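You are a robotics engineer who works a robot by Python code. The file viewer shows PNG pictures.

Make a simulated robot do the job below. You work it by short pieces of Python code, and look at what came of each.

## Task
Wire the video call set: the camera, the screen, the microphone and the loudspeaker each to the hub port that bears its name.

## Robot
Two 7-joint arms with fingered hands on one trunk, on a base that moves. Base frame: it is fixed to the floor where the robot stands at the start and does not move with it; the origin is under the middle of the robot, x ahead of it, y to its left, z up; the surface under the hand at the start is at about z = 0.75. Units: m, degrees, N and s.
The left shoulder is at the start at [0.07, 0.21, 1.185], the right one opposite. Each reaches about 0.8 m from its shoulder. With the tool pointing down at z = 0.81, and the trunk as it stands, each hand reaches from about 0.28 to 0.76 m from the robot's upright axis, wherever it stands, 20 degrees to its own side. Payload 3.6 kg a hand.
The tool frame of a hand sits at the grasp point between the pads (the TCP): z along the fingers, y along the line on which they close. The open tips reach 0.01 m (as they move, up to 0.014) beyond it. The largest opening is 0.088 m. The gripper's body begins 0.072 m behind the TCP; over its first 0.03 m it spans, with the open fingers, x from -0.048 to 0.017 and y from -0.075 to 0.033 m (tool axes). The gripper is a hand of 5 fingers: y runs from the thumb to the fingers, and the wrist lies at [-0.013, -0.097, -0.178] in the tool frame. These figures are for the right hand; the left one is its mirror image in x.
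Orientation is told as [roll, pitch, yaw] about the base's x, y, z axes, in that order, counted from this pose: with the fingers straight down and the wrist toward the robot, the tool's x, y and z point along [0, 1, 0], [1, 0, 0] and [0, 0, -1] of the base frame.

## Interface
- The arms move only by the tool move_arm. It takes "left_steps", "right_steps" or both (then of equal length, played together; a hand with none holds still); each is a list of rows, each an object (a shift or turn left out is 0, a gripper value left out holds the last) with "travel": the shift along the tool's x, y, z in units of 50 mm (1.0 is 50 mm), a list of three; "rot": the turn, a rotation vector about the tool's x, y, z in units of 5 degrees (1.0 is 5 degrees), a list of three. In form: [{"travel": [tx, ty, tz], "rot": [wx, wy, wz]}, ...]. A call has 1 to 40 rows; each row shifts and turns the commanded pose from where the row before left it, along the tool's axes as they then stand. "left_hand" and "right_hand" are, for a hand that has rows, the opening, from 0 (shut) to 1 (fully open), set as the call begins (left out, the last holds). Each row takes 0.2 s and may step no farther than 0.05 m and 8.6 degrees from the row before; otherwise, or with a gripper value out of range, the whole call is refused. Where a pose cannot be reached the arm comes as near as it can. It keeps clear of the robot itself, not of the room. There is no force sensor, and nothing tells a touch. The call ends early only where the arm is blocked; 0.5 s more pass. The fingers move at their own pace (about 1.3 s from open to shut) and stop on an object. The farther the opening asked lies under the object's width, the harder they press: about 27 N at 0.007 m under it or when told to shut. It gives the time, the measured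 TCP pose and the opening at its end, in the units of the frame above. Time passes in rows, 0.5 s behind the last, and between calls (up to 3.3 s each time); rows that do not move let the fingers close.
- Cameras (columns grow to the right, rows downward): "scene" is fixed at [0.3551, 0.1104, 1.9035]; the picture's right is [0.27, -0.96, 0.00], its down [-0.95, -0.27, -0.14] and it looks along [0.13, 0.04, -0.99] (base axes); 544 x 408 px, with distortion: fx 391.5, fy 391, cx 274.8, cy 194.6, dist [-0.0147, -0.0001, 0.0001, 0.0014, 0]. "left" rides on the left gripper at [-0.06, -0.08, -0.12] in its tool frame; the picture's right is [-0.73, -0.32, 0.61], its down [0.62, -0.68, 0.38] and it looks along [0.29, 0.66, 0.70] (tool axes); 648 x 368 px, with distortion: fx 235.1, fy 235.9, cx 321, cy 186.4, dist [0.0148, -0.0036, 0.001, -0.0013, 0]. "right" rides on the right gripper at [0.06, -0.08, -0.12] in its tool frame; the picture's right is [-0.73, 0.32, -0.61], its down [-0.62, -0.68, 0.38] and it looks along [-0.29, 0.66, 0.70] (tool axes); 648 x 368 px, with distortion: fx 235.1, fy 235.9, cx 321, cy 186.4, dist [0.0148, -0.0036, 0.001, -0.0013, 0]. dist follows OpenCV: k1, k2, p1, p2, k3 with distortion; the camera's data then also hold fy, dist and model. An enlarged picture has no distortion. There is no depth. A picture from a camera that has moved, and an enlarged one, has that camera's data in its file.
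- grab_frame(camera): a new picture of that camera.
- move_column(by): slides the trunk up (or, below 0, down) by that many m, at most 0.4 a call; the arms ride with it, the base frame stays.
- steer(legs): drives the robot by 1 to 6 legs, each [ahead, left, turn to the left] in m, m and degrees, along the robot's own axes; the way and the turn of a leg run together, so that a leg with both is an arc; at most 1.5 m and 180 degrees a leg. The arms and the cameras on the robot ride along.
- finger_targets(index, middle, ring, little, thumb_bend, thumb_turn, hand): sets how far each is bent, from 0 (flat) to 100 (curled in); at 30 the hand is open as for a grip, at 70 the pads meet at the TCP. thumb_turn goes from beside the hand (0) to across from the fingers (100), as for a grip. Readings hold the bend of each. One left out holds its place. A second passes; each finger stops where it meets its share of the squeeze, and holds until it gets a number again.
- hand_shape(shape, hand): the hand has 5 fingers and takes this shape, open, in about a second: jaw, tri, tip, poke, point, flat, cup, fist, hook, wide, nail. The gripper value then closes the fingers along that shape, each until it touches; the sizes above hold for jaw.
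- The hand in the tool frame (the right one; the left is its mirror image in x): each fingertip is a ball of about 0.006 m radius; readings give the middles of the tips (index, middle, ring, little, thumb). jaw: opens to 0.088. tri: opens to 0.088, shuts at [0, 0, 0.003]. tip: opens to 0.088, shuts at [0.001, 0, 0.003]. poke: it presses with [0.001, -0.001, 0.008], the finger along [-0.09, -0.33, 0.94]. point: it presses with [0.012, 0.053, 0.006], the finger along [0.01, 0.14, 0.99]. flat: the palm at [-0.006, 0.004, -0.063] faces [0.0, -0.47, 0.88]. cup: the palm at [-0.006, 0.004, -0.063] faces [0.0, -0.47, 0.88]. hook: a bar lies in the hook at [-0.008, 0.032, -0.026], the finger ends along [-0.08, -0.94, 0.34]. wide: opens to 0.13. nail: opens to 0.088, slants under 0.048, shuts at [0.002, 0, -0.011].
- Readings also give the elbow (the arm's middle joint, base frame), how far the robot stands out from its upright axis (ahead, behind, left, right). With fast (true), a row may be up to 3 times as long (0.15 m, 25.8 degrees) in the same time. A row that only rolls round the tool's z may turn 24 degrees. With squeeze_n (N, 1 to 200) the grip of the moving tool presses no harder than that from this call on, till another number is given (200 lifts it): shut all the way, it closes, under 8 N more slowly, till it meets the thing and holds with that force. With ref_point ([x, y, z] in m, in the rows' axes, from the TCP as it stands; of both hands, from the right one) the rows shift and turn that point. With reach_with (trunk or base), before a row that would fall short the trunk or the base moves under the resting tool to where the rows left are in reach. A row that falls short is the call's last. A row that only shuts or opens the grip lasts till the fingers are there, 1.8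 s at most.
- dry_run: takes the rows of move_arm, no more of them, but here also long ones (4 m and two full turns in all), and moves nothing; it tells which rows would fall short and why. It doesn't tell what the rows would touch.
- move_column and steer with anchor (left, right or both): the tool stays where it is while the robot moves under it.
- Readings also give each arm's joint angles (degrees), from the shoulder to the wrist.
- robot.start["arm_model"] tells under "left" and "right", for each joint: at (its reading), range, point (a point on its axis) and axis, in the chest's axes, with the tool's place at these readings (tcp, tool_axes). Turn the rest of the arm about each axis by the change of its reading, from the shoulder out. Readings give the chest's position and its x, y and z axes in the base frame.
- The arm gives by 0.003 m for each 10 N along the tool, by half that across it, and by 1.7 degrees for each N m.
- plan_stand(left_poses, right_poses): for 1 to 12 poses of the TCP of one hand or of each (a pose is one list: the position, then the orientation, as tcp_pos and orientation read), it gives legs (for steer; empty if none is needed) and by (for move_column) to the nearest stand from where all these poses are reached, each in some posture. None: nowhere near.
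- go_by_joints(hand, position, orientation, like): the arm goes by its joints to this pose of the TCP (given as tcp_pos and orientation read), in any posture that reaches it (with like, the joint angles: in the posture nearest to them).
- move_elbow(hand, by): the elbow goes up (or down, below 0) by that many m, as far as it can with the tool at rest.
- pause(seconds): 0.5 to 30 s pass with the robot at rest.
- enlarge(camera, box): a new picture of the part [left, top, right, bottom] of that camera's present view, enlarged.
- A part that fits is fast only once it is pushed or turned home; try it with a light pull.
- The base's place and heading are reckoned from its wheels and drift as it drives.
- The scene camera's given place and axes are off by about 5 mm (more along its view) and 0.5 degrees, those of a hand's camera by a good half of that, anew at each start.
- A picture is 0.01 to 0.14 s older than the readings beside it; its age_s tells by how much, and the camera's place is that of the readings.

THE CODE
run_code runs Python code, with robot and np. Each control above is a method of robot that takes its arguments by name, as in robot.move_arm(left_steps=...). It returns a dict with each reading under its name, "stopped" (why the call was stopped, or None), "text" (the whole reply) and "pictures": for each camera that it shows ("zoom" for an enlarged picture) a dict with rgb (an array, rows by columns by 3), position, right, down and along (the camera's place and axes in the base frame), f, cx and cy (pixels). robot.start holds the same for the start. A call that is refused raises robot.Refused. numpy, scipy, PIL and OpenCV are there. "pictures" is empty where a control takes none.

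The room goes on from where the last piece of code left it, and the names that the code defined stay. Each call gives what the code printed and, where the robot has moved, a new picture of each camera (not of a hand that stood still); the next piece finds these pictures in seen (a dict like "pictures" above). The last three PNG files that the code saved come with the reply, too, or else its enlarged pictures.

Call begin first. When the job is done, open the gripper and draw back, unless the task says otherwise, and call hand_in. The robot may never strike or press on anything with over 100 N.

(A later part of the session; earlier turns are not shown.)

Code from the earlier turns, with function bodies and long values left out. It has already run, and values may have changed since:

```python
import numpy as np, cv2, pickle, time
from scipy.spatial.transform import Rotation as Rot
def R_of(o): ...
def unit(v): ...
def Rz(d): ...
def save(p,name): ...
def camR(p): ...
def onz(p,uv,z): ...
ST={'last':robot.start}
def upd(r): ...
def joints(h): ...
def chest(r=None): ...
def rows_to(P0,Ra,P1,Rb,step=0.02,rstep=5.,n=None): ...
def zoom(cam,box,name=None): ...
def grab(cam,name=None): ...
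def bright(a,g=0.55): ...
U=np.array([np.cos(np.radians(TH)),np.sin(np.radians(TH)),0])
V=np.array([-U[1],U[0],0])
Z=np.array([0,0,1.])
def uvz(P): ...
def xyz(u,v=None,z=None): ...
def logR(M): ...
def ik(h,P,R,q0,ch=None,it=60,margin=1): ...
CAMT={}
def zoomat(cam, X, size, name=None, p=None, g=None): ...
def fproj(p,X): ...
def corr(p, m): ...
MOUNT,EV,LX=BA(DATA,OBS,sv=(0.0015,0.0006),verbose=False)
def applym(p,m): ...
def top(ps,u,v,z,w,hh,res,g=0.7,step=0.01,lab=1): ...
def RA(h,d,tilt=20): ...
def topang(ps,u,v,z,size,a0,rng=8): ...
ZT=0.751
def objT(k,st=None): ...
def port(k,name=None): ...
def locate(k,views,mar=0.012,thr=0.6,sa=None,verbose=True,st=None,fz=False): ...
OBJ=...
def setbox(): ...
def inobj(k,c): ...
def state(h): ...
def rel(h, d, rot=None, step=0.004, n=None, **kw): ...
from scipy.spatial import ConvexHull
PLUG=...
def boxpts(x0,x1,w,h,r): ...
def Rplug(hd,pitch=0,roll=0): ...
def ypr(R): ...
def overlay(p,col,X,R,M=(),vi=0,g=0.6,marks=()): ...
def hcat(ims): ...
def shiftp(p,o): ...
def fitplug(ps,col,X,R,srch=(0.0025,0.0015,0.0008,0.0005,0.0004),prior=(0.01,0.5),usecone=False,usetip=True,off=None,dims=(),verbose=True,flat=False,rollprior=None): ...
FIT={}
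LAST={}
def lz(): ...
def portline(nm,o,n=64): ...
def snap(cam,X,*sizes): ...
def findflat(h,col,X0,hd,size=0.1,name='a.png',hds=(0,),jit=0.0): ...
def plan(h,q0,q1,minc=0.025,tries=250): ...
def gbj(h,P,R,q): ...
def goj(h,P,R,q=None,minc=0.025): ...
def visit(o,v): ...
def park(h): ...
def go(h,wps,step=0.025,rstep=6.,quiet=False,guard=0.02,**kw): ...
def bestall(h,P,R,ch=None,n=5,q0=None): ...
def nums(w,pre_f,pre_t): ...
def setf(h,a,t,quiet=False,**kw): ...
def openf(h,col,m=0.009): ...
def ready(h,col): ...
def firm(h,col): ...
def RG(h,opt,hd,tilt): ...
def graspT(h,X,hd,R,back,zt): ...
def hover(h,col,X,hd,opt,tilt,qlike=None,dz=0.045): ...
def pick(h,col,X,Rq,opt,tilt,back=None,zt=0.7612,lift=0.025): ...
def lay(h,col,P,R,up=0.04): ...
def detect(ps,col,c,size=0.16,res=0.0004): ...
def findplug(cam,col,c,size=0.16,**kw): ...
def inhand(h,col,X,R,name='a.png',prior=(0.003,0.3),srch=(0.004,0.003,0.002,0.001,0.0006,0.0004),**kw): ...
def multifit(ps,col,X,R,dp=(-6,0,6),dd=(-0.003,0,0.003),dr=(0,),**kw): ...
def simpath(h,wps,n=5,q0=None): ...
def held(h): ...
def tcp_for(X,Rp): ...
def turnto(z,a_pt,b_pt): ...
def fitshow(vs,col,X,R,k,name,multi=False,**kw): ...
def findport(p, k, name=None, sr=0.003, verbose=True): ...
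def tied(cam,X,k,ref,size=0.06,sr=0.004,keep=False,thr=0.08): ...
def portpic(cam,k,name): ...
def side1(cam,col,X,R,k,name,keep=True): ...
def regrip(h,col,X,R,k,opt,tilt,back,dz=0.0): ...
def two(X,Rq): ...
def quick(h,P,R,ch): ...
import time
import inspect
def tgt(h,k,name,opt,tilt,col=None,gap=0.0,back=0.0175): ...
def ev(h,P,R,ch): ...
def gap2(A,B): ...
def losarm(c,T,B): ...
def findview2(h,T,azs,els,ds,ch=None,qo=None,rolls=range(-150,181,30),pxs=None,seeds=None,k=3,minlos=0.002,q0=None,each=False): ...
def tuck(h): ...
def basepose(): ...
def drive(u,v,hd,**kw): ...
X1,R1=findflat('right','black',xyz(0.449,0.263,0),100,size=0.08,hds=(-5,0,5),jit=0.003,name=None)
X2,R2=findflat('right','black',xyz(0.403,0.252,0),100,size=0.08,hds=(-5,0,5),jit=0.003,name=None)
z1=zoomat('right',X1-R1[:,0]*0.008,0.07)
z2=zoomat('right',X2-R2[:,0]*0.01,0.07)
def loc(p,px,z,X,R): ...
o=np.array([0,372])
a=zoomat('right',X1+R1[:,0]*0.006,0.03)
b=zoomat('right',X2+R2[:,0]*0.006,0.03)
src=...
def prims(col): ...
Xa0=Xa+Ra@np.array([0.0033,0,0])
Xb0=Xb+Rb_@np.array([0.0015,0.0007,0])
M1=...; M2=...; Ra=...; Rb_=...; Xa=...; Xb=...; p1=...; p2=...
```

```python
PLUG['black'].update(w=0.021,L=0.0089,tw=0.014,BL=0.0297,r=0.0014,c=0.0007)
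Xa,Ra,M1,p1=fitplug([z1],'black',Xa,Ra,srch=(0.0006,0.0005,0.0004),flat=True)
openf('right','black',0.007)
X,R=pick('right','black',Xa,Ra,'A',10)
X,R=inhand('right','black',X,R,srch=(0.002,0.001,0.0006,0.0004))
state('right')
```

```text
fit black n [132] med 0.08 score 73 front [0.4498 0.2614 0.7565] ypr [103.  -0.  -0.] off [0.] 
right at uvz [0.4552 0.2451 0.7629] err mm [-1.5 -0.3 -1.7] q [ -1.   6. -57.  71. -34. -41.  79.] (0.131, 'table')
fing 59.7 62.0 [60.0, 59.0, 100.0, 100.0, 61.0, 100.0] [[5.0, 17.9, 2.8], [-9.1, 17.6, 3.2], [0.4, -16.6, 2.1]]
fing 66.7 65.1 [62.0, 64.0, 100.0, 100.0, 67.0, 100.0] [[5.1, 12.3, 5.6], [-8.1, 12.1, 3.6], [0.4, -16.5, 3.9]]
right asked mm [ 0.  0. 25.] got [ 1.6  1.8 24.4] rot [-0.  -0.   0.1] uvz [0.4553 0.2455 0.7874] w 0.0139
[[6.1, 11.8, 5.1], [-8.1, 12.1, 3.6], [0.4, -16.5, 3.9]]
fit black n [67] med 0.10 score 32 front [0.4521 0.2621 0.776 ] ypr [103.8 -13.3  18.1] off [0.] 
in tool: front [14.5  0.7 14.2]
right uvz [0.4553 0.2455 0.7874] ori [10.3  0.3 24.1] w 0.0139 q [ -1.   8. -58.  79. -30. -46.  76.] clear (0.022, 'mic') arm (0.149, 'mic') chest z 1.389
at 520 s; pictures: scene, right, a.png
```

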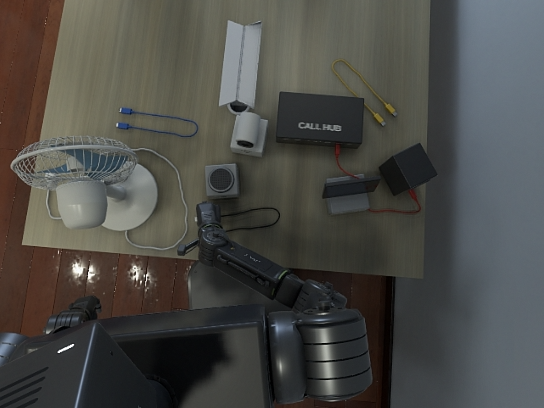

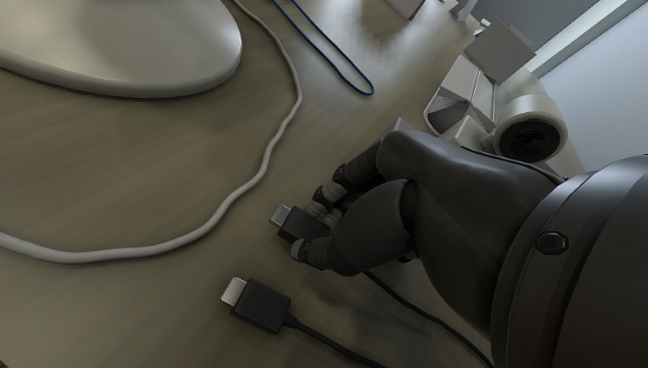

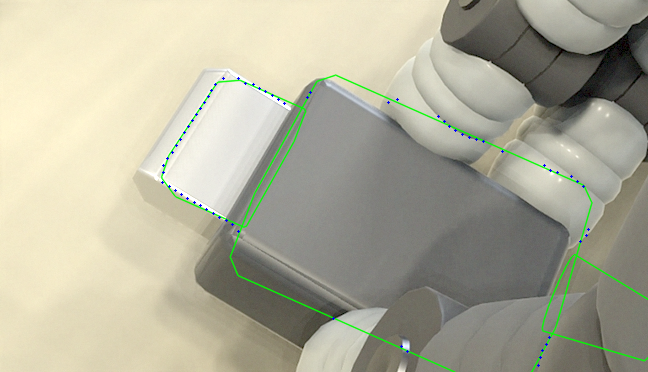

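```python
rel('right',-Z*0.0245,step=0.004); openf('right','black',0.007); rel('right',Z*0.04,step=0.01)
src='''
CMD={'left':None,'right':None}
if not hasattr(robot,'_ma'):
    robot._ma=robot.move_arm; robot._gbj=robot.go_by_joints; robot._st=robot.steer; robot._mc=robot.move_column
def mpose(h,r=None):
    r=r or ST['last']; return np.array(r[h+'_tcp_pos'],float),R_of(r[h+'_orientation'])
def _move_arm(**kw):
    r=robot._ma(**kw)
    for h in ('left','right'):
        rows=kw.get(h+'_steps')
        if rows and CMD[h] is not None:
            P,R=CMD[h]
            for w in rows:
                P=P+R@np.array(w.get('travel',[0,0,0]),float)*0.05; R=R@Rot.from_rotvec(np.radians(np.array(w.get('rot',[0,0,0]),float)*5)).as_matrix()
            CMD[h]=(P,R)
            if r.get('stopped') or 'out of reach' in r['text']: CMD[h]=None; print('CMD lost',h)
    return r
def _go_by_joints(**kw):
    r=robot._gbj(**kw); CMD[kw['hand']]=None if r.get('stopped') else (np.array(kw['position'],float),R_of(kw['orientation'])); return r
def _steer(**kw):
    CMD['left']=CMD['right']=None; return robot._st(**kw)
def _move_column(**kw):
    CMD['left']=CMD['right']=None; return robot._mc(**kw)
robot.move_arm=_move_arm; robot.go_by_joints=_go_by_joints; robot.steer=_steer; robot.move_column=_move_column
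def dev(h):
    P,R=mpose(h); Pc,Rc=CMD[h]; return (uvz(P-Pc)*1000).round(1),np.degrees(uvz(logR(R@Rc.T))).round(2)
def recam(p,h):
    # the picture with the camera placed by the commanded pose
    Pm,Rm=mpose(h); Pc,Rc=CMD[h]; D=Rc@Rm.T; p=dict(p); p['position']=Pc+D@(p['position']-Pm)
    for k in('right','down','along'): p[k]=D@p[k]
    return p
'''
open('lib25.py','w').write(src); exec(src)
Rh=RA('right',103,5); P0=xyz(0.445,0.243,0.805)
gbj('right',P0,Rh,joints('right')); print(dev('right'))
def test():
    z=zoomat('right',Xb-Rb_[:,0]*0.01,0.07); out=[]
    for p in (z,recam(z,'right')):
        o=[]
        for j in [np.zeros(3)]+[s*0.0015*a for s in(1,-1) for a in(U,V)]:
            FIT['score']=0; f=fitplug([p],'black',Xb+j,Rb_,srch=(0.0015,0.001,0.0006,0.0004),flat=True,verbose=False); o.append((FIT['score'],f))
        s,f=max(o,key=lambda t:t[0]); out.append((round(s),(uvz(f[0])[:2]*1000).round(2),round(ypr(f[1])[0],2)))
    print(dev('right'),out)
test()
for d in ([0.005,0,0],[0,0.005,0],[-0.005,0,0],[0,-0.005,0],[0.004,0.004,0],[-0.004,-0.004,0]):
    P,R=CMD['right']; upd(robot.move_arm(right_steps=rows_to(P,R,P+xyz(*d),R))); test()
```

```text
right asked mm [  0.    0.  -24.5] got [ -1.7  -0.9 -24.5] rot [-0.1 -0.1  0. ] uvz [0.4536 0.2447 0.7629] w 0.0139
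right asked mm [ 0.  0. 40.] got [ 0.  -0.8 41.5] rot [0. 0. 0.] uvz [0.454  0.2438 0.8039] w 0.0324
(array([ 0.3, -0.4,  0.1]), array([-0.04,  0.19, -0.2 ]))
(array([ 0.3, -0.4,  0.1]), array([-0.04,  0.19, -0.2 ])) [(70, array([403.2 , 250.32]), np.float64(102.76)), (73, array([402.96, 250.6 ]), np.float64(102.96))]
(array([-0.7,  0.1,  0.1]), array([-0.22,  0.05, -0.2 ])) [(79, array([403.72, 249.86]), np.float64(103.02)), (72, array([404.44, 249.83]), np.float64(103.17))]
(array([ 0.1, -0.4, -0.6]), array([-0.24,  0.15, -0.2 ])) [(83, array([401.93, 251.78]), np.float64(102.74)), (80, array([402.1 , 252.19]), np.float64(102.89))]
(array([ 0.6,  0.1, -0.8]), array([-0.22,  0.05, -0.2 ])) [(75, array([402.93, 251.77]), np.float64(102.62)), (72, array([402.61, 251.66]), np.float64(102.92))]
(array([1.3, 0.6, 0.2]), array([-0.07,  0.29, -0.1 ])) [(77, array([402.77, 250.99]), np.float64(102.62)), (78, array([401.57, 250.48]), np.float64(102.7))]
(array([-0.3,  0. ,  0.8]), array([-0.34,  0.13, -0.2 ])) [(85, array([403.4 , 252.04]), np.float64(102.73)), (87, array([403.51, 252.22]), np.float64(102.96))]
(array([-1. , -0.5, -0.8]), array([-0.16,  0.27, -0.1 ])) [(75, array([403.11, 251.97]), np.float64(102.57)), (67, array([404.54, 252.52]), np.float64(102.76))]
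at 529 s; pictures: scene, right, 1023_zoom.png, 1026_zoom.png, 1029_zoom.png
```

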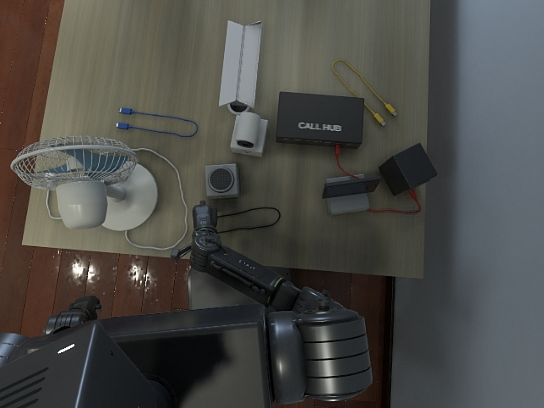

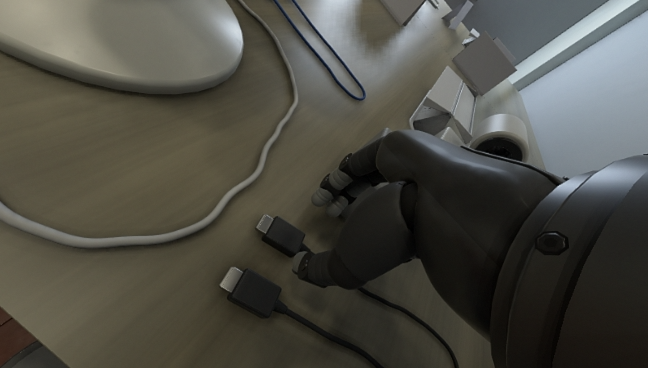

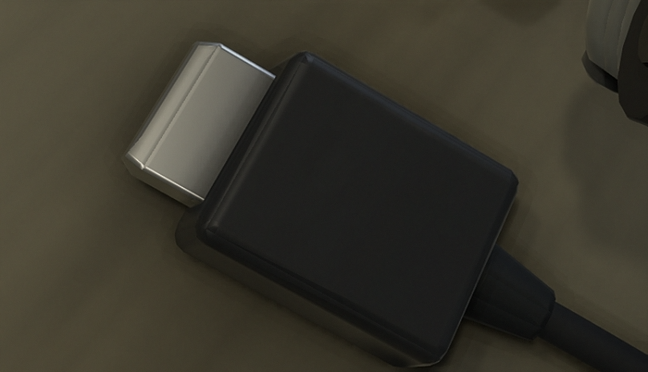

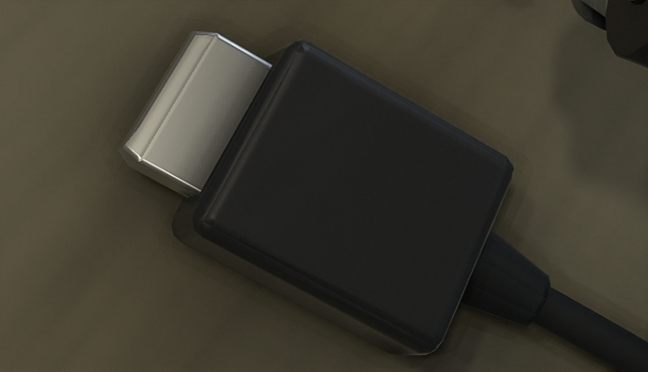

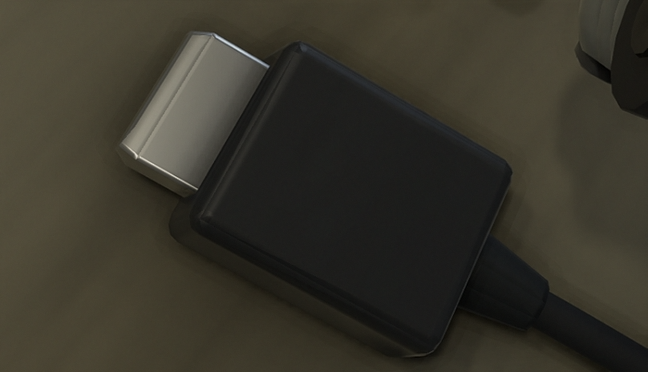

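```python
print(robot.move_arm.__name__, CAMT, MOUNT)
g=grab('right'); z=zoomat('right',Xb,0.07,p=g)
print(camR(g['raw']),camR(z['raw']),g['raw']['position'],z['raw']['position'],z['cx'],z['cy'],z['f'],z.get('fy'))
Pc,Rc=CMD['right']; print(Rc.T@(np.array(g['raw']['position'])-Pc),camR(g['raw'])@Rc)
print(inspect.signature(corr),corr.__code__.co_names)
```

```text
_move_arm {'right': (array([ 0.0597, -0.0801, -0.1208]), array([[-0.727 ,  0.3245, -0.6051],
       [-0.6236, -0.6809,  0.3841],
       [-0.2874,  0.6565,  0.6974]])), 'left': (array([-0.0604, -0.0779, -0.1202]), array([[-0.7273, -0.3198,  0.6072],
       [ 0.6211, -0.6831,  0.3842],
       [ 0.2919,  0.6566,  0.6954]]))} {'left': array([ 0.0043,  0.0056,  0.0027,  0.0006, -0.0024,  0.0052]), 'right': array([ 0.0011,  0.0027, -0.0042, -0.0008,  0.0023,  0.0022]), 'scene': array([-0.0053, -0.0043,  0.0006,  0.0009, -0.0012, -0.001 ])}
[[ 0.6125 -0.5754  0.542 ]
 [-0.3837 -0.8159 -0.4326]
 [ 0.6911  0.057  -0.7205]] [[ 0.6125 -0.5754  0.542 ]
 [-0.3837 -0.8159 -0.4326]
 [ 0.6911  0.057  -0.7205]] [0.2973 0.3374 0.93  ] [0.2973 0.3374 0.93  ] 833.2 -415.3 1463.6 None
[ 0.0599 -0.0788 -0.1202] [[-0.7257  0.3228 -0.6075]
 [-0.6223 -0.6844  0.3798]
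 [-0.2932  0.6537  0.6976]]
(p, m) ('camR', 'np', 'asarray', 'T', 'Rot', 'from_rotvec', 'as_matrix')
at 529 s; pictures: 1032_zoom.png
```

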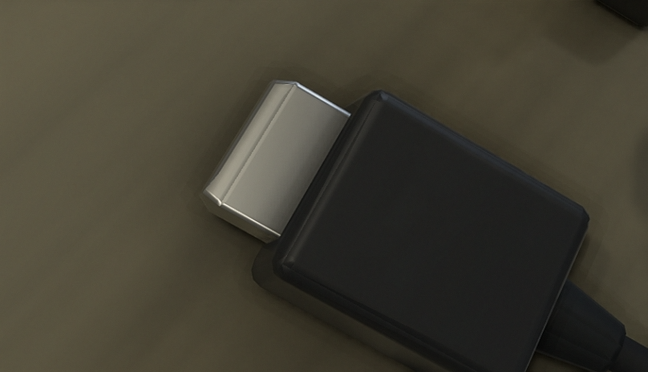

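```python
acc={'left':{},'right':{}}; seen_=set()
def walk(o,d=0):
    if id(o) in seen_ or d>5: return
    seen_.add(id(o))
    if isinstance(o,dict):
        if 'raw' in o and 'tcp' in o and o.get('cam') in acc:
            P,R=o['tcp']; acc[o['cam']][tuple(o['raw']['position'])]=(R.T@(np.array(o['raw']['position'])-P),camR(o['raw'])@R)
        else:
            for v_ in list(o.values()): walk(v_,d+1)
    elif isinstance(o,(list,tuple)):
        for v_ in o: walk(v_,d+1)
for k_,v_ in list(globals().items()):
    if not k_.startswith('_') and k_ not in('acc',): walk(v_)
CAMN={}
for h in acc:
    ps=np.array([a[0] for a in acc[h].values()]); Rs=Rot.from_matrix([a[1] for a in acc[h].values()]); m=Rs.mean()
    print(h,len(ps),ps.mean(0),ps.std(0),m.as_matrix(),np.degrees((Rs*m.inv()).as_rotvec().std(0)))
    CAMN[h]=(np.array([0.06 if h=='right' else -0.06,-0.08,-0.12]),m.as_matrix())
src='''
def recam(p,h):
    Pc,Rc=CMD[h]; p=dict(p); p['position']=Pc+Rc@CAMN[h][0]; p['right'],p['down'],p['along']=CAMN[h][1]@Rc.T
    return applym(p,MOUNT[h])
'''
exec(src)
test()
for d in ([0.005,0,0],[0,0.005,0],[-0.005,0,0],[0,-0.005,0],[0.004,0.004,0],[-0.004,-0.004,0]):
    P,R=CMD['right']; upd(robot.move_arm(right_steps=rows_to(P,R,P+xyz(*d),R))); test()
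save(np.zeros((8,8,3)),'a.png')
```

```text
left 13 [-0.0592 -0.0798 -0.1201] [0.0008 0.001  0.0005] [[-0.7265 -0.3226  0.6067]
 [ 0.6231 -0.6815  0.3837]
 [ 0.2897  0.6568  0.6962]] [0.0932 0.0656 0.0564]
right 31 [ 0.0601 -0.08   -0.1198] [0.0011 0.0009 0.0008] [[-0.7256  0.3226 -0.6078]
 [-0.6238 -0.6814  0.3829]
 [-0.2906  0.657   0.6956]] [0.0786 0.0763 0.0684]
(array([-1. , -0.5, -0.8]), array([-0.16,  0.27, -0.1 ])) [(77, array([403.1 , 251.97]), np.float64(102.64)), (77, array([402.49, 252.25]), np.float64(102.77))]
(array([ 0.3, -0.5,  0.1]), array([-0.14,  0.17, -0.1 ])) [(90, array([402.54, 252.14]), np.float64(102.87)), (87, array([402.62, 252.14]), np.float64(102.91))]
(array([-1. ,  0.3, -0.3]), array([-0.14,  0.17, -0.1 ])) [(90, array([402.6 , 251.28]), np.float64(102.88)), (91, array([402.07, 252.02]), np.float64(102.94))]
(array([0. , 0.3, 0.2]), array([-0.04,  0.19, -0.  ])) [(82, array([403.23, 252.02]), np.float64(102.67)), (77, array([402.29, 252.11]), np.float64(102.71))]
(array([0.1, 0.5, 0.2]), array([-0.02,  0.1 , -0.  ])) [(78, array([402.47, 251.69]), np.float64(102.65)), (77, array([402.22, 251.47]), np.float64(102.68))]
(array([-0. , -0.3,  0.6]), array([-0.24,  0.15, -0.1 ])) [(85, array([403.54, 250.51]), np.float64(102.8)), (92, array([402.26, 251.62]), np.float64(102.9))]
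(array([-0.3,  0.3,  0.9]), array([-0.14,  0.17, -0.1 ])) [(72, array([402.33, 250.89]), np.float64(102.64)), (75, array([402.3 , 251.65]), np.float64(102.73))]
at 533 s; pictures: scene, a.png
```

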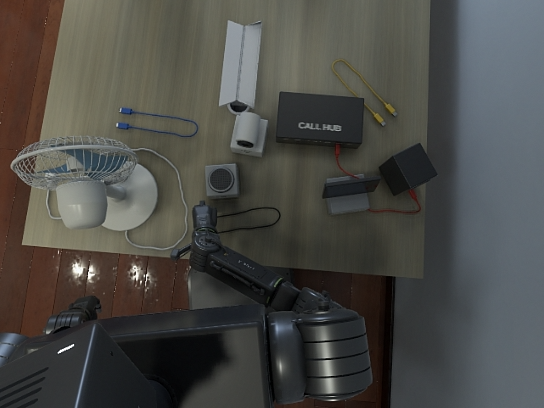

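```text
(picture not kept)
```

```python
src='''
def pose(h,r=None):
    return (CMD[h][0].copy(),CMD[h][1].copy()) if (r is None and CMD[h] is not None) else mpose(h,r)
def tag(p,cam):
    p=dict(p); p['raw']={k:p[k] for k in ['position','right','down','along']}
    if cam!='scene' and CMD[cam] is not None and np.linalg.norm(dev(cam)[0])<2.8 and np.linalg.norm(dev(cam)[1])<0.7: p=recam(p,cam); p['bycmd']=True
    else: p=applym(p,MOUNT[cam])
    p['cam']=cam
    if cam!='scene': p['tcp']=pose(cam)
    p['base']=ST['last']['robot x, y, heading']; p['t']=ST['last']['time_s']
    return p
def mv(h,P1,R1=None,step=0.004,rstep=2.,**kw):
    P,R=pose(h); rows=rows_to(P,R,np.asarray(P1,float),R if R1 is None else R1,step,rstep)
    return upd(robot.move_arm(**{h+'_steps':rows},**kw))
def tips(h): return [np.round(np.array(ST['last'][h+'_fingertips'][i])*1000,1).tolist() for i in (0,1,4)]
def rel(h,d,rot=None,step=0.004,**kw):
    P,R=pose(h); R1=R if rot is None else Rot.from_rotvec(np.radians(rot)).as_matrix()@R
    r=mv(h,P+np.asarray(d,float),R1,step,**kw); print(h,'rel',(uvz(np.asarray(d,float))*1000).round(1),'->',uvz(pose(h)[0]),'dev',dev(h) if CMD[h] else None); return r
def nudge(h,k,steps,**kw):
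    O,Ro=objT(k); P,R=pose(h)
    rows=[{'travel':[float(x) for x in R.T@Ro@np.array(s[:3],float)/50],'rot':[float(x) for x in R.T@Ro@np.array(s[3:] or (0,0,0),float)/5]} for s in steps]
    r=upd(robot.move_arm(**{h+'_steps':rows},**kw)); P2,R2=mpose(h); Pc,Rc=pose(h)
    print('nudge',np.sum([s[:3] for s in steps],0).round(2),'lag',(Ro.T@(P2-Pc)*1000).round(1),np.degrees(Ro.T@logR(R2@Rc.T)).round(1),tips(h))
    return Ro@np.sum([s[:3] for s in steps],0)/1000
def pick(h,col,X,Rq,opt,tilt,back=None,zt=0.7602,lift=0.025):
    hd=ypr(Rq)[0]; R=RG(h,opt,hd,tilt); back=back or (0.0195 if opt=='C' else 0.0135); P=graspT(h,X,hd,R,back,zt)
    go(h,[(P+Z*0.02,R),(P+Z*0.005,R)],step=0.012,quiet=True); mv(h,P,R,0.002); print('down',dev(h),tips(h))
    w=PLUG[col]['w']; setf(h,*nums(w,0.0,0.0)); firm(h,col); print(dev(h))
    rel(h,Z*lift,step=0.005); print(tips(h))
    return X+Z*lift,Rq
'''
open('lib26.py','w').write(src); exec(src)
X,R=findflat('right','black',Xa,103,size=0.08,hds=(-6,0,6),jit=0.003)
```

```text
flat black score 66 of 118 [0.447  0.2604 0.7565] [103.8  -0.   -0. ]
at 533 s; pictures: a.png
```

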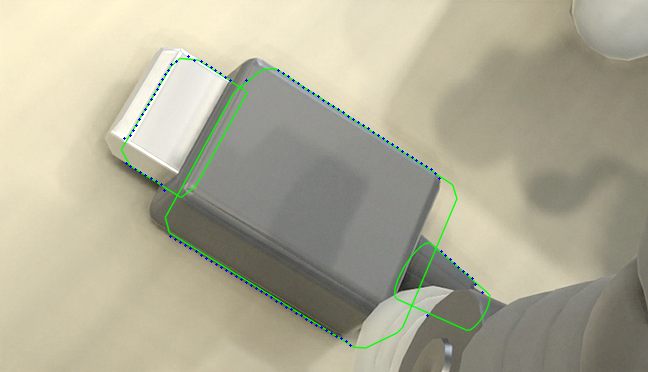

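```python
src='''
def polish(ps,col,X,R,shifts=None,srch=(0.0009,0.0006,0.0004),**kw):
    o=[]; kw['verbose']=False
    for s in shifts or [(0,0,0),(2,0,0),(-2,0,0),(1,0,0),(-1,0,0),(0,1.2,0),(0,-1.2,0),(2,1.2,0),(2,-1.2,0)]:
        FIT['score']=0; f=fitplug(ps,col,X+R@np.array(s)/1000,R,srch=srch,**kw); o.append((FIT['score'],f))
    o.sort(key=lambda t:-t[0]); f=o[0][1]
    print('polish',[round(t[0]) for t in o[:4]],'of',len(f[2]),uvz(f[0]),ypr(f[1]).round(1)); return f
def findflat(h,col,X0,hd,size=0.08,name='a.png',hds=(0,),jit=0.0):
    X0=np.r_[X0[:2],ZT+PLUG[col]['h']/2]; v=snap(h,X0-(Rz(hd)@U)*0.012,size); o=[]; LAST['flat']=v
    for dh in hds:
      for j in ([np.zeros(3)]+[s*jit*a for s in(1,-1) for a in(U,V)] if jit else [np.zeros(3)]):
        FIT['score']=0; c=X0-(Rz(hd)@U)*0.015+(Rz(hd+dh)@U)*0.015+j
        a=fitplug([v[1]],col,c,Rplug(hd+dh),srch=(0.004,0.003,0.002,0.001,0.0006,0.0004),flat=True,verbose=False,usecone=True); o.append((FIT['score'],a))
    sc,(X,R,M,pp)=max(o,key=lambda t:t[0])
    X,R,M,pp=polish([v[1]],col,X,R,flat=True,usecone=True)
    if name: save(overlay(pp[0],col,X,R,M),name)
    return X,R
'''
open('lib27.py','w').write(src); exec(src)
X,R,M,pp=polish([LAST['flat'][1]],'black',X,R,flat=True,usecone=True); i0=overlay(pp[0],'black',X,R,M)
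X,R=pick('right','black',X,R,'A',5,back=0.016)
z=snap('right',X-R[:,0]*0.008,0.065)[1]
X,R,M,pp=polish([z],'black',X,R,prior=(0.001,0.05))
save(hcat([i0,overlay(pp[0],'black',X,R,M)]),'a.png')
```

```text
polish [71, 68, 67, 66] of 117 [0.447  0.2604 0.7565] [103.9  -0.   -0. ]
down (array([ 0.8, -0.4,  2. ]), array([ 0.22, -0.05, -0.18])) [[4.7, 24.4, 4.1], [-9.4, 24.7, 2.1], [-1.2, -23.1, 2.2]]
fing 59.7 62.0 [59.0, 61.0, 100.0, 100.0, 63.0, 100.0] [[4.5, 18.2, 3.9], [-9.5, 16.4, 2.4], [-0.4, -15.1, 3.1]]
fing 66.7 65.1 [61.0, 62.0, 100.0, 100.0, 66.0, 100.0] [[5.5, 13.6, 4.7], [-9.1, 12.3, 4.4], [-0.4, -15.1, 3.1]]
(array([ 0.5, -0.5,  2.5]), array([ 0.02, -0.1 , -0.08]))
right rel [ 0.  0. 25.] -> [0.451  0.2445 0.7852] dev (array([-0.7, -0. ,  0.5]), array([ 0.  ,  0.  , -0.08]))
[[5.5, 13.6, 4.7], [-9.1, 14.4, 6.0], [-1.4, -13.9, 1.4]]
polish [38, 36, 35, 34] of 66 [0.4479 0.2634 0.7807] [102.9  -1.2  12.4]
at 540 s; pictures: scene, right, a.png
```

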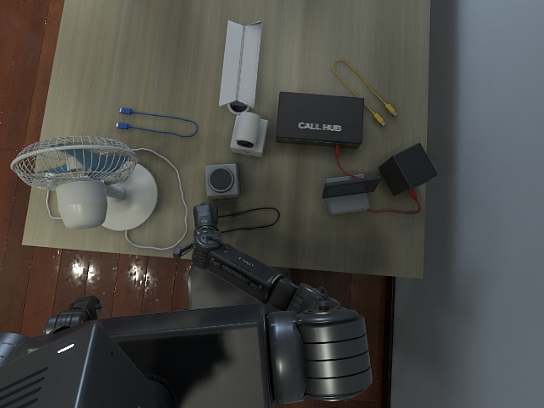

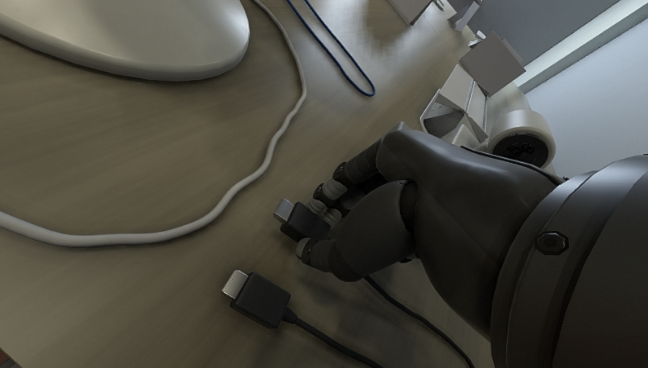

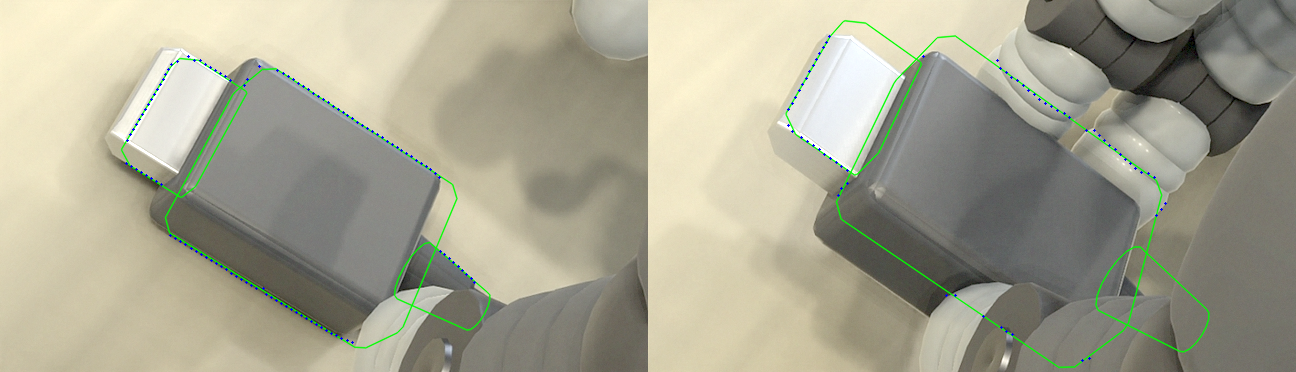

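```python
src='''
def polyedges(Vv):
    Hh=ConvexHull(Vv); E={}
    for s,eq in zip(Hh.simplices,Hh.equations):
        for i,j in ((0,1),(1,2),(0,2)): E.setdefault(tuple(sorted((s[i],s[j]))),[]).append(eq)
    return [(Vv[i],Vv[j],e[0],e[1]) for (i,j),e in E.items() if e[0][:3]@e[1][:3]<0.999],Hh.equations
def parts(col):
    d=PLUG[col]; BL=d.get('BL',0.03); c=d.get('c',0.0008); r=0.0003
    rect=lambda x,w,h:np.array([[x,y,z] for y in(-w/2,w/2) for z in(-h/2,h/2)])
    body=np.r_[rect(-r,d['w']-2*r,d['h']-2*r),rect(-BL+r,d['w']-2*r,d['h']-2*r)]
    tip=np.r_[rect(0,d['tw'],d['th']),rect(d['L']-0.002,d['tw'],d['th']),rect(d['L'],d['tw']-2*c,d['th']-2*c)]
    return [polyedges(body),polyedges(tip)]
def blocked(m,c,eq):
    t0,t1=0.,1.; d=c-m
    for e in eq:
        a=e[:3]@m+e[3]+0.0002; b=e[:3]@d
        if abs(b)<1e-12:
            if a>0: return False
        elif b>0: t1=min(t1,-a/b)
        else: t0=max(t0,-a/b)
    return t0<t1
def fingercaps(h):
    P,R=mpose(h); T=np.array(ST['last'][h+'_fingertips']); out=[]; s=1 if h=='right' else -1
    for i,dv,r in ((0,(0.001*s,0.014,-0.014),0.0062),(1,(0,0.014,-0.014),0.0062),(4,(0,-0.02,-0.018),0.0068)):
        for t in np.linspace(0,1,5): out.append((*(P+R@(T[i]+np.array(dv)*t)),r+0.003*t))
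    return np.array(out)
def esamples(p,col,X,R,caps=None,face=None,ds=0.0008):
    c=R.T@(p['position']-X); PT=parts(col); S=[]; H,W=p['rgb'].shape[:2]
    for k,(E,eq) in enumerate(PT):
        for a,b,e0,e1 in E:
            v0=e0[:3]@c+e0[3]>0; v1=e1[:3]@c+e1[3]>0
            if not(v0 or v1): continue
            sil=v0!=v1; n=int(max(1,np.linalg.norm(b-a)/ds))
            if k==1 and abs(a[0])<1e-6 and abs(b[0])<1e-6: sil=True
            for t in (np.arange(n)+0.5)/n:
                m=a*(1-t)+b*t
                if blocked(m,c,PT[1-k][1]): continue
                Wm=X+R@m; uv=fproj(p,Wm)
                if not(6<uv[0]<W-7 and 6<uv[1]<H-7): continue
                if face is not None and (Wm-face[0])@face[1]>-0.0003: continue
                if caps is not None:
                    d=unit(p['position']-Wm); tt=np.maximum((caps[:,:3]-Wm)@d,0)
                    if (np.linalg.norm(Wm+tt[:,None]*d-caps[:,:3],axis=1)<caps[:,3]+0.0005).any(): continue
                tg=fproj(p,X+R@(m+unit(b-a)*0.0005))-uv; tg/=max(np.linalg.norm(tg),1e-9)
                S.append((*m,tg[1],-tg[0],(1.0 if sil else 0.45)*(1.3 if k else 1),k))
    return np.array(S)
def gfit(ps,col,X,R,sp=(2,2,2),sa=(4,4,4),h=None,face=None,flat=False,rounds=2,verbose=True,N=1500,seed=0,offs=None,pw=0.25):
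    # sp: prior mm along the plug's axes, sa: deg (roll, pitch, yaw); offs: mm by which each view may shift
    rng=np.random.default_rng(seed); X0,R0_=np.array(X),np.array(R); nv=len(ps); caps=fingercaps(h) if h else None
    sig=np.r_[np.array(sp)/1000,np.radians(sa),np.repeat(offs or [1e-6]*nv,2)/1000.]
    if flat: sig[2:5]=1e-7
    LG=[np.log(np.asarray(p['rgb']).astype(np.float32)+8) for p in ps]; SC=[p['f']/((X0-p['position'])@p['along']) for p in ps]
    mu=np.zeros(len(sig)); C=np.diag(sig**2)
    for dl,its,nn in ((0.0007,7,N*2),(0.00035,6,N),(0.00018,6,N))[:rounds+1]:
        Xc=X0+R0_@mu[:3]; Rc=R0_@Rot.from_rotvec(mu[3:6]).as_matrix()
        SS=[esamples(shiftp(p,mu[6+2*j:8+2*j]*SC[j]),col,Xc,Rc,caps,face) for j,p in enumerate(ps)]
        GG=[]
        for lg,sc in zip(LG,SC):
            b=cv2.GaussianBlur(lg,(0,0),max(0.8,dl*sc)); k_=max(0.8,dl*sc)*2.5/8
            GG.append(np.concatenate([cv2.Sobel(b,cv2.CV_32F,1,0)*k_,cv2.Sobel(b,cv2.CV_32F,0,1)*k_],2))
        def score(x):
            Rs=R0_@Rot.from_rotvec(x[:,3:6]).as_matrix(); Xs=X0+x[:,:3]@R0_.T; tot=np.zeros(len(x))
            for j,(p,S,G,sc) in enumerate(zip(ps,SS,GG,SC)):
                if not len(S): continue
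                uv=(fproj(p,Xs[:,None]+np.einsum('nij,sj->nsi',Rs,S[:,:3]))+x[:,None,6+2*j:8+2*j]*sc).astype(np.float32)
                gx=cv2.remap(np.ascontiguousarray(G[...,:3]),uv[...,0],uv[...,1],cv2.INTER_LINEAR); gy=cv2.remap(np.ascontiguousarray(G[...,3:]),uv[...,0],uv[...,1],cv2.INTER_LINEAR)
                gn=np.sqrt(((gx*S[:,3,None]+gy*S[:,4,None])**2).mean(-1)); gt=np.sqrt(((gx*S[:,4,None]-gy*S[:,3,None])**2).mean(-1))
                tot+=(np.log1p(np.maximum(gn-gt,0)/0.08)*S[:,5]).sum(1)
            return tot-pw*((x/sig)**2).sum(1)*4
        if dl<0.0007: C=C*4+np.diag(np.minimum(sig,np.r_[[dl*0.7]*3,[dl/0.02]*3,[dl*0.7]*(2*nv)])**2)
        for it in range(its):
            x=rng.multivariate_normal(mu,C,nn,method='eigh'); x[0]=mu; s=score(x); el=x[np.argsort(-s)[:max(25,nn//30)]]
            mu=el.mean(0); C=0.75*np.cov(el.T)+0.25*C*0.5
    X=X0+R0_@mu[:3]; R=R0_@Rot.from_rotvec(mu[3:6]).as_matrix(); FIT['score']=float(score(mu[None])[0]); FIT['n']=[len(S) for S in SS]
    pp=[shiftp(p,mu[6+2*j:8+2*j]*SC[j]) for j,p in enumerate(ps)]; LAST.update(SS=SS,pp=pp)
    if verbose: print('gfit %.0f'%FIT['score'],FIT['n'],uvz(X),ypr(R).round(1),'moved',(mu[:3]*1000).round(1),np.degrees(mu[3:6]).round(1),'offs',(mu[6:]*1000).round(1) if offs else '')
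    return X,R
def gover(j,X,R,col=None,k=None,name=None,g=0.6):
    p=LAST['pp'][j]; S=LAST['SS'][j]; im=np.ascontiguousarray(bright(p,g))
    if len(S):
        for q,w in zip(fproj(p,X+S[:,:3]@R.T),S[:,5]): cv2.circle(im,(int(round(q[0]*8)),int(round(q[1]*8))),7,(0,220,0) if w>0.9 else (0,120,255),-1,cv2.LINE_AA,3)
    if k:
        O,Ro=objT(k); L=portline(name or k.upper(),0.0)
        for q in fproj(p,port(k,name)+L[:,:1]*Ro[:,1]+L[:,1:]*Z):
            if np.abs(q).max()<3000: cv2.circle(im,(int(round(q[0]*8)),int(round(q[1]*8))),6,(255,0,0),-1,cv2.LINE_AA,3)
    return im
'''
open('lib28.py','w').write(src); exec(src)
t0=time.time()
zf=LAST['flat'][1]
Xf,Rf=gfit([zf],'black',xyz(0.447,0.2604,0.7565),Rplug(103.9),flat=True); i0=gover(0,Xf,Rf)
X0_=xyz(0.447,0.2624,0.7565+0.023)
for sd in (1,2): gfit([z],'black',X0_,Rplug(103.5),h='right',sa=(8,5,4),seed=sd)
X,R=gfit([z],'black',X0_,Rplug(103.5),h='right',sa=(8,5,4))
save(hcat([i0,gover(0,X,R)]),'a.png'); print(time.time()-t0)
```

```text
gfit 334 [309] [0.4465 0.2627 0.7565] [103.5  -0.   -0. ] moved [ 2.4 -0.1  0. ] [-0.   0.  -0.4] offs 
gfit 232 [230] [0.4466 0.2633 0.7782] [103.4   1.9   7.4] moved [ 1.   0.2 -1.3] [ 7.4 -1.9  0. ] offs 
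gfit 232 [230] [0.4466 0.2633 0.7782] [103.4   1.9   7.4] moved [ 1.   0.1 -1.3] [ 7.4 -1.9 -0. ] offs 
gfit 232 [230] [0.4466 0.2633 0.7782] [103.4   1.9   7.4] moved [ 1.   0.2 -1.3] [ 7.4 -1.9  0. ] offs 
25.368018627166748
at 540 s; pictures: a.png
```

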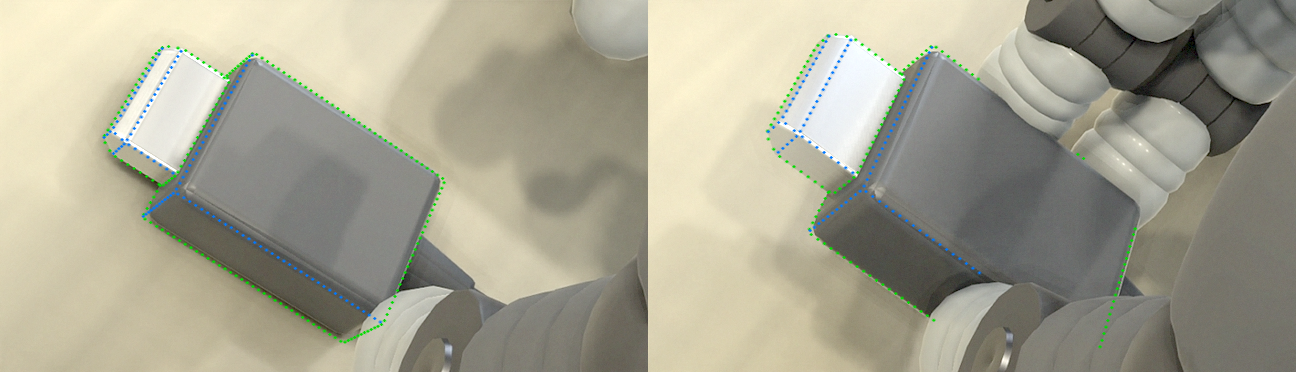

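```python
src='''
HELD={}
def hold(h,X,R):
    P,Rh=pose(h); HELD[h]=(Rh.T@(X-P),Rh.T@R); print('in tool',(HELD[h][0]*1000).round(1))
def held(h):
    P,Rh=pose(h); return P+Rh@HELD[h][0],Rh@HELD[h][1]
def handfor(h,X,R):
    Rh=R@HELD[h][1].T; return X-Rh@HELD[h][0],Rh
def attip(h,col,k,name,gap,dy=0,dz=0,a=(0,0,0)):
    O,Ro=objT(k); Rt=Rplug(OBJ[k][2]+a[0],a[1],a[2]); return handfor(h,port(k,name)+Ro@np.array([-gap,dy,dz])/1000-Rt[:,0]*PLUG[col]['L'],Rt)
'''
open('lib29.py','w').write(src); exec(src)
hold('right',X,R)
wps=[handfor('right',xyz(0.45,0.245,0.80),Rplug(95)),handfor('right',xyz(0.47,0.12,0.81),Rplug(60)),handfor('right',xyz(0.47,-0.03,0.81),Rplug(30)),attip('right','black','scr',None,40,0,10)]
simpath('right',wps)
```

```text
in tool [18.6  0.3  8.6]
[0.451 0.226 0.808] [ -8.   5. -56.  82. -49. -56.  83.] m25 (0.026, 'mic') err 0.0000
[0.46  0.104 0.818] [-17.   7. -42.  91. -53. -72.  99.] m9 (0.043, 'mic') err 0.0000
[ 0.453 -0.039  0.818] [-24.  11. -25.  97. -46. -79. 110.] m2 (0.07, 'screen') err 0.0000
[ 0.436 -0.185  0.802] [-29.  18.  -9.  95. -33. -75. 117.] m6 (0.03, 'screenbase') err 0.0000
at 540 s; pictures: none, as the robot has not moved
```

```python
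print(ev('right',*attip('right','black','scr',None,5),chest()))
wps=[handfor('right',xyz(0.45,0.245,0.80),Rplug(95,0,7)),handfor('right',xyz(0.47,0.12,0.805),Rplug(60,0,7)),handfor('right',xyz(0.47,-0.03,0.805),Rplug(30,0,7)),attip('right','black','scr',None,40,0,5,(0,0,4))]
go('right',wps); state('right'); print(dev('right'),tips('right'))
```

```text
(18.427190623873358, 0.065, array([-21.8505,  -1.1556,   9.9092,  88.8358, -46.381 , -62.5728,  99.593 ]))
right at uvz [ 0.4359 -0.1853  0.7971] err mm [-0. -0. -0.] q [-30.  13.  -2.  96. -32. -70. 109.] (0.099, 'screen')
right uvz [ 0.4359 -0.1853  0.7971] ori [  3.   -3.4 -66.5] w 0.0141 q [-30.  13.  -2.  96. -32. -70. 109.] clear (0.036, 'table') arm (0.099, 'screen') chest z 1.388
(array([-1.2, -1.4, -1.3]), array([-0.11,  0.11,  0.3 ])) [[5.5, 13.6, 4.7], [-9.1, 14.4, 6.0], [-1.4, -13.9, 1.4]]
at 550 s; pictures: scene, right
```

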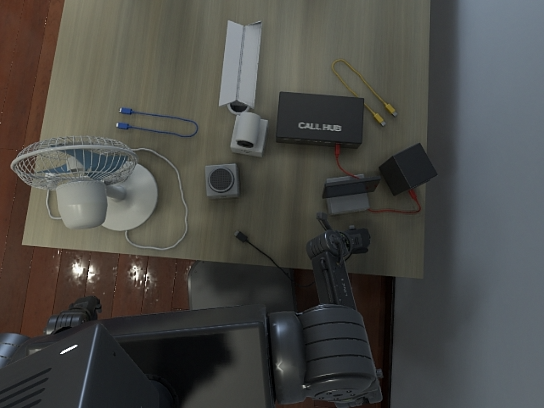

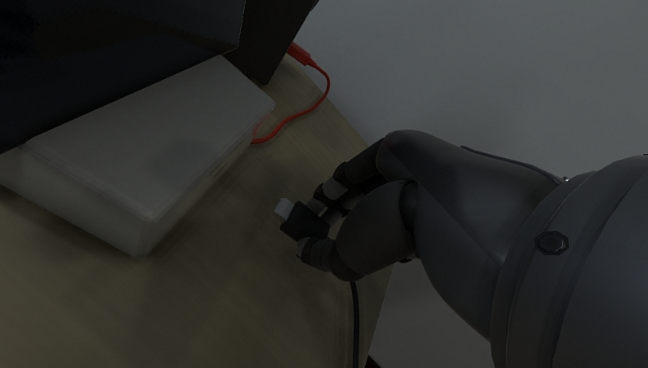

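```python
Pf,Rf=attip('right','black','scr',None,2); qf=ik('right',Pf,Rf,joints('right'))[0]; print(qf.round(0))
SL=[np.array([-8,-9,-25,68,-8,19,-2.]),np.array([0,0,-50,80,-60,30,-50.])]
VV=findview2('left',port('scr')-U*0.004,[115,125,135,145],[8,14,22],[0.2,0.26,0.33],None,qf,k=10,each=True,seeds=SL[1:],q0=SL[0])
g=grab('scene'); z=zoom('scene',[170,130,450,300]); save(top([g,z],0.48,-0.05,0.757,0.7,0.45,0.001,step=0.05),'a.png')
```

```text
[-22.  12.  -4.  89. -37. -72. 110.]
1.17 (125, 22, 0.33, 30, (532, 150)) tcp [0.472 0.053 0.874] [-18.  -4. -39.  74. -12.  18.  -1.] (0.099, 'mic') gap 0.067
1.16 (135, 14, 0.33, 0, (430, 150)) tcp [0.415 0.019 0.816] [-16.  -8. -40.  55. -11.  29.   0.] (0.053, 'table') gap 0.068
1.16 (125, 8, 0.33, 30, (422, 80)) tcp [0.46  0.057 0.808] [-12.  -7. -37.  56. -20.  26. -15.] (0.045, 'table') gap 0.087
1.16 (125, 14, 0.33, 30, (422, 80)) tcp [0.462 0.054 0.83 ] [-15.  -5. -40.  69. -22.  11. -14.] (0.067, 'table') gap 0.068
1.15 (135, 22, 0.33, -30, (430, 150)) tcp [0.397 0.011 0.809] [-19.  -8. -41.  62.   2.  12.  16.] (0.046, 'table') gap 0.077
1.15 (115, 22, 0.33, 30, (532, 150)) tcp [0.512 0.054 0.874] [ -2.   3. -50.  69. -10.  16.  11.] (0.077, 'mic') gap 0.084
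1.14 (115, 8, 0.33, 30, (422, 80)) tcp [0.5   0.06  0.808] [  1.  -2. -49.  50. -19.  26.  -3.] (0.045, 'table') gap 0.100
1.14 (115, 14, 0.33, 30, (422, 80)) tcp [0.502 0.057 0.83 ] [  1.   2. -55.  65. -20.   9.   0.] (0.062, 'mic') gap 0.083
1.11 (135, 8, 0.33, 30, (430, 150)) tcp [0.416 0.015 0.835] [-17. -11. -36.  51. -22.  41. -23.] (0.071, 'table') gap 0.051
0.68 (145, 22, 0.33, -30, (430, 150)) tcp [ 0.367 -0.009  0.809] [-26. -16. -36.  56.  10.  23.   0.] (0.046, 'table') gap 0.075
at 550 s; pictures: a.png
```

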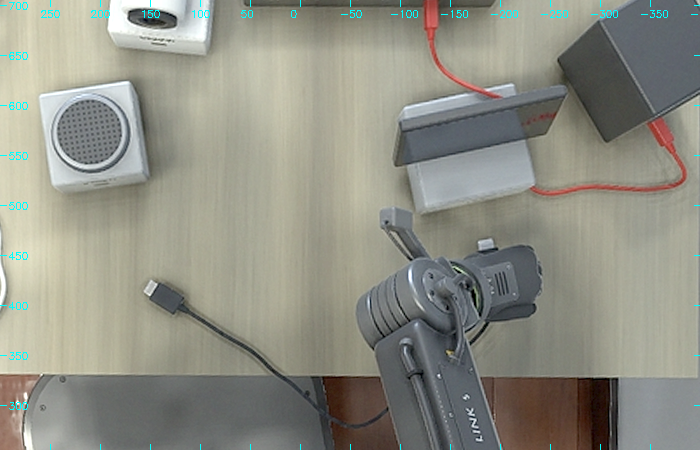

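```python
VS=VV[3]; VS2=VV[1]
goj('left',*VS)
vl=snap('left',port('scr')+Z*0.006,0.16,0.1); vr=snap('right',port('scr')+Z*0.006,0.12); vs_=snap('scene',port('scr')+Z*0.006,0.2)
st=locate('scr',[vl,vr,vs_],mar=0.012,thr=0.5)
save(np.vstack([hcat([bright(vl[1]),bright(vl[2])]),hcat([bright(vr[1]),bright(cv2.resize(vs_[1]['rgb'],(648,486))[60:432])])]),'a.png')
```

```text
left goj legs 2 (-0.049, 'body') uvz [0.462  0.0539 0.8299] q [-13.  -2. -46.  69.   7.  10. -38.] dq 29 (-0.047, 'body')
scr [ 0.5024 -0.1726 11.8   ] moved mm [-0.1 -0.6] deg -0.00 dz -0.0 all/0:0.90,1.2 txt/0:0.95,1.2 all/1:0.65,0.4 txt/1:0.73,0.4
at 553 s; pictures: scene, left, a.png
```

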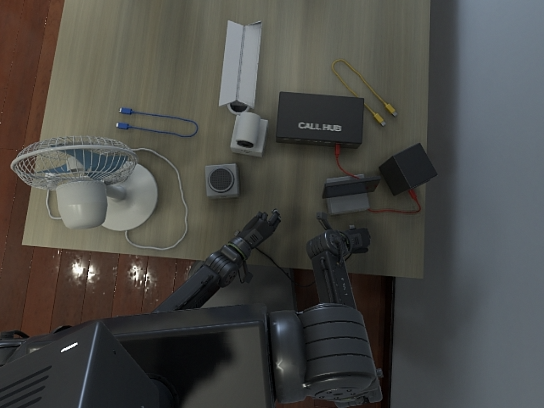

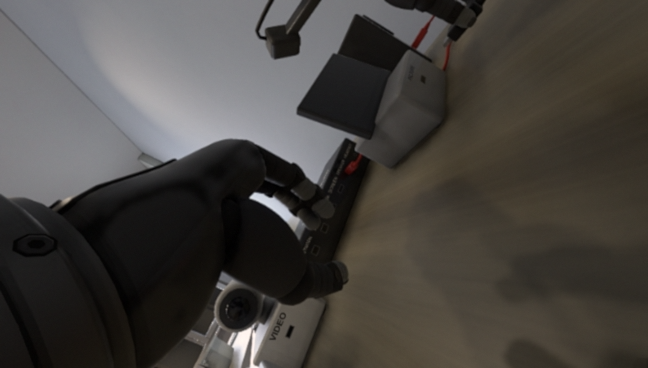

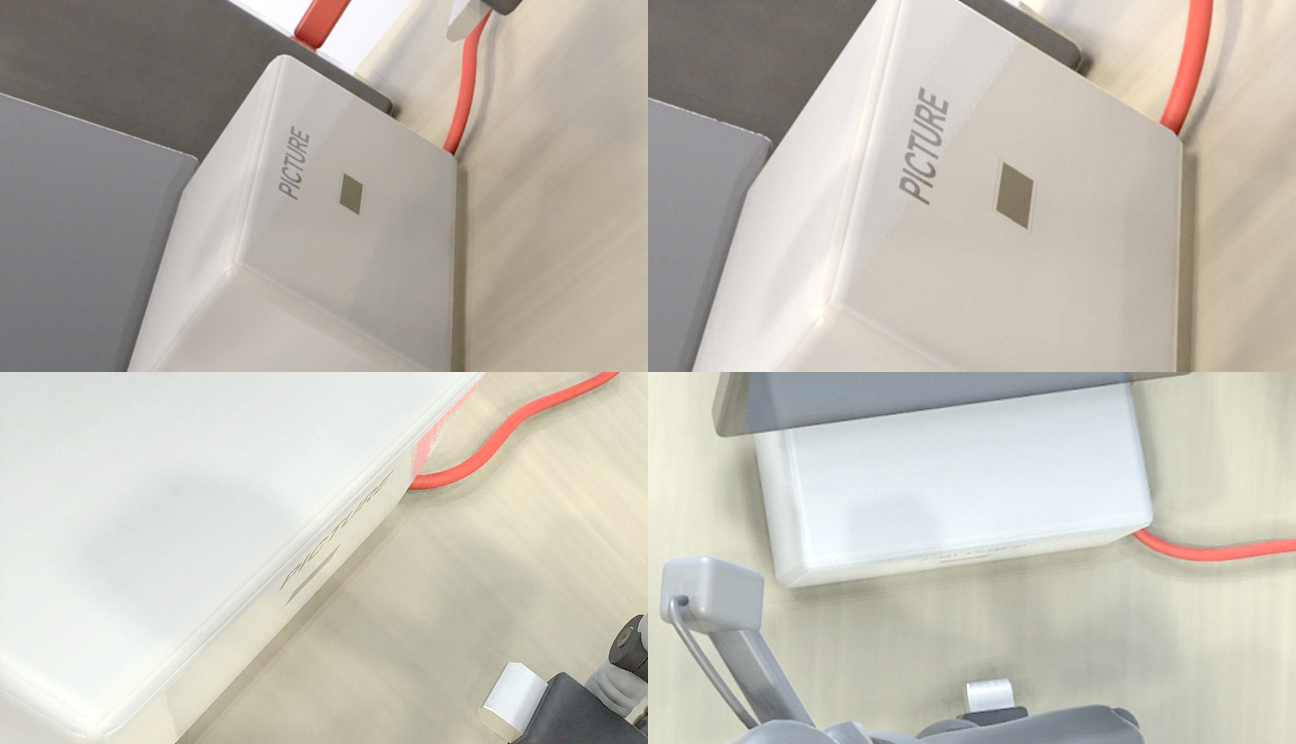

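```python
print('heading',topang(vr,*uvz(inobj('scr',[0,0,0.811]))[:2],0.8105,(0.07,0.012),11.8,4),topang(vs_,*uvz(inobj('scr',[0,0,0.811]))[:2],0.8105,(0.09,0.012),11.8,4))
zr=zoomat('right',port('scr'),0.05); print(zr.get('bycmd'))
st=locate('scr',[vr+[zr]],mar=0.006,thr=0.5); 
if st is not None: OBJ['scr']=st; setbox()
c,s=findport(zr,'scr',None,0.002)
zl=zoomat('left',port('scr'),0.05); c2,s=findport(zl,'scr',None,0.004)
def pp_(zp,k,name,c=0,g=0.55):
    im=np.ascontiguousarray(bright(zp,g)); O,R=objT(k); L=portline(name or k.upper(),0.0)
    for q in fproj(zp,port(k,name)+c+L[:,:1]*R[:,1]+L[:,1:]*Z)[::2]: cv2.circle(im,(int(round(q[0]*8)),int(round(q[1]*8))),6,(255,0,0),-1,cv2.LINE_AA,3)
    return im
save(np.vstack([hcat([pp_(zr,'scr',None,c),pp_(zl,'scr',None,c2)]),hcat([bright(zr,1.5),bright(zl,1.0)])]),'a.png')
```

```text
heading 12.799999999999983 12.399999999999984
True
scr [ 0.5028 -0.1725 11.8   ] moved mm [ 0.3 -0.5] deg 0.00 dz 0.0 all/0:0.57,0.0 txt/0:0.77,0.0
port scr SCR right off mm [0.21 0.06] score 0.16
port scr SCR left off mm [ 1.44 -0.84] score 0.55
at 553 s; pictures: a.png
```

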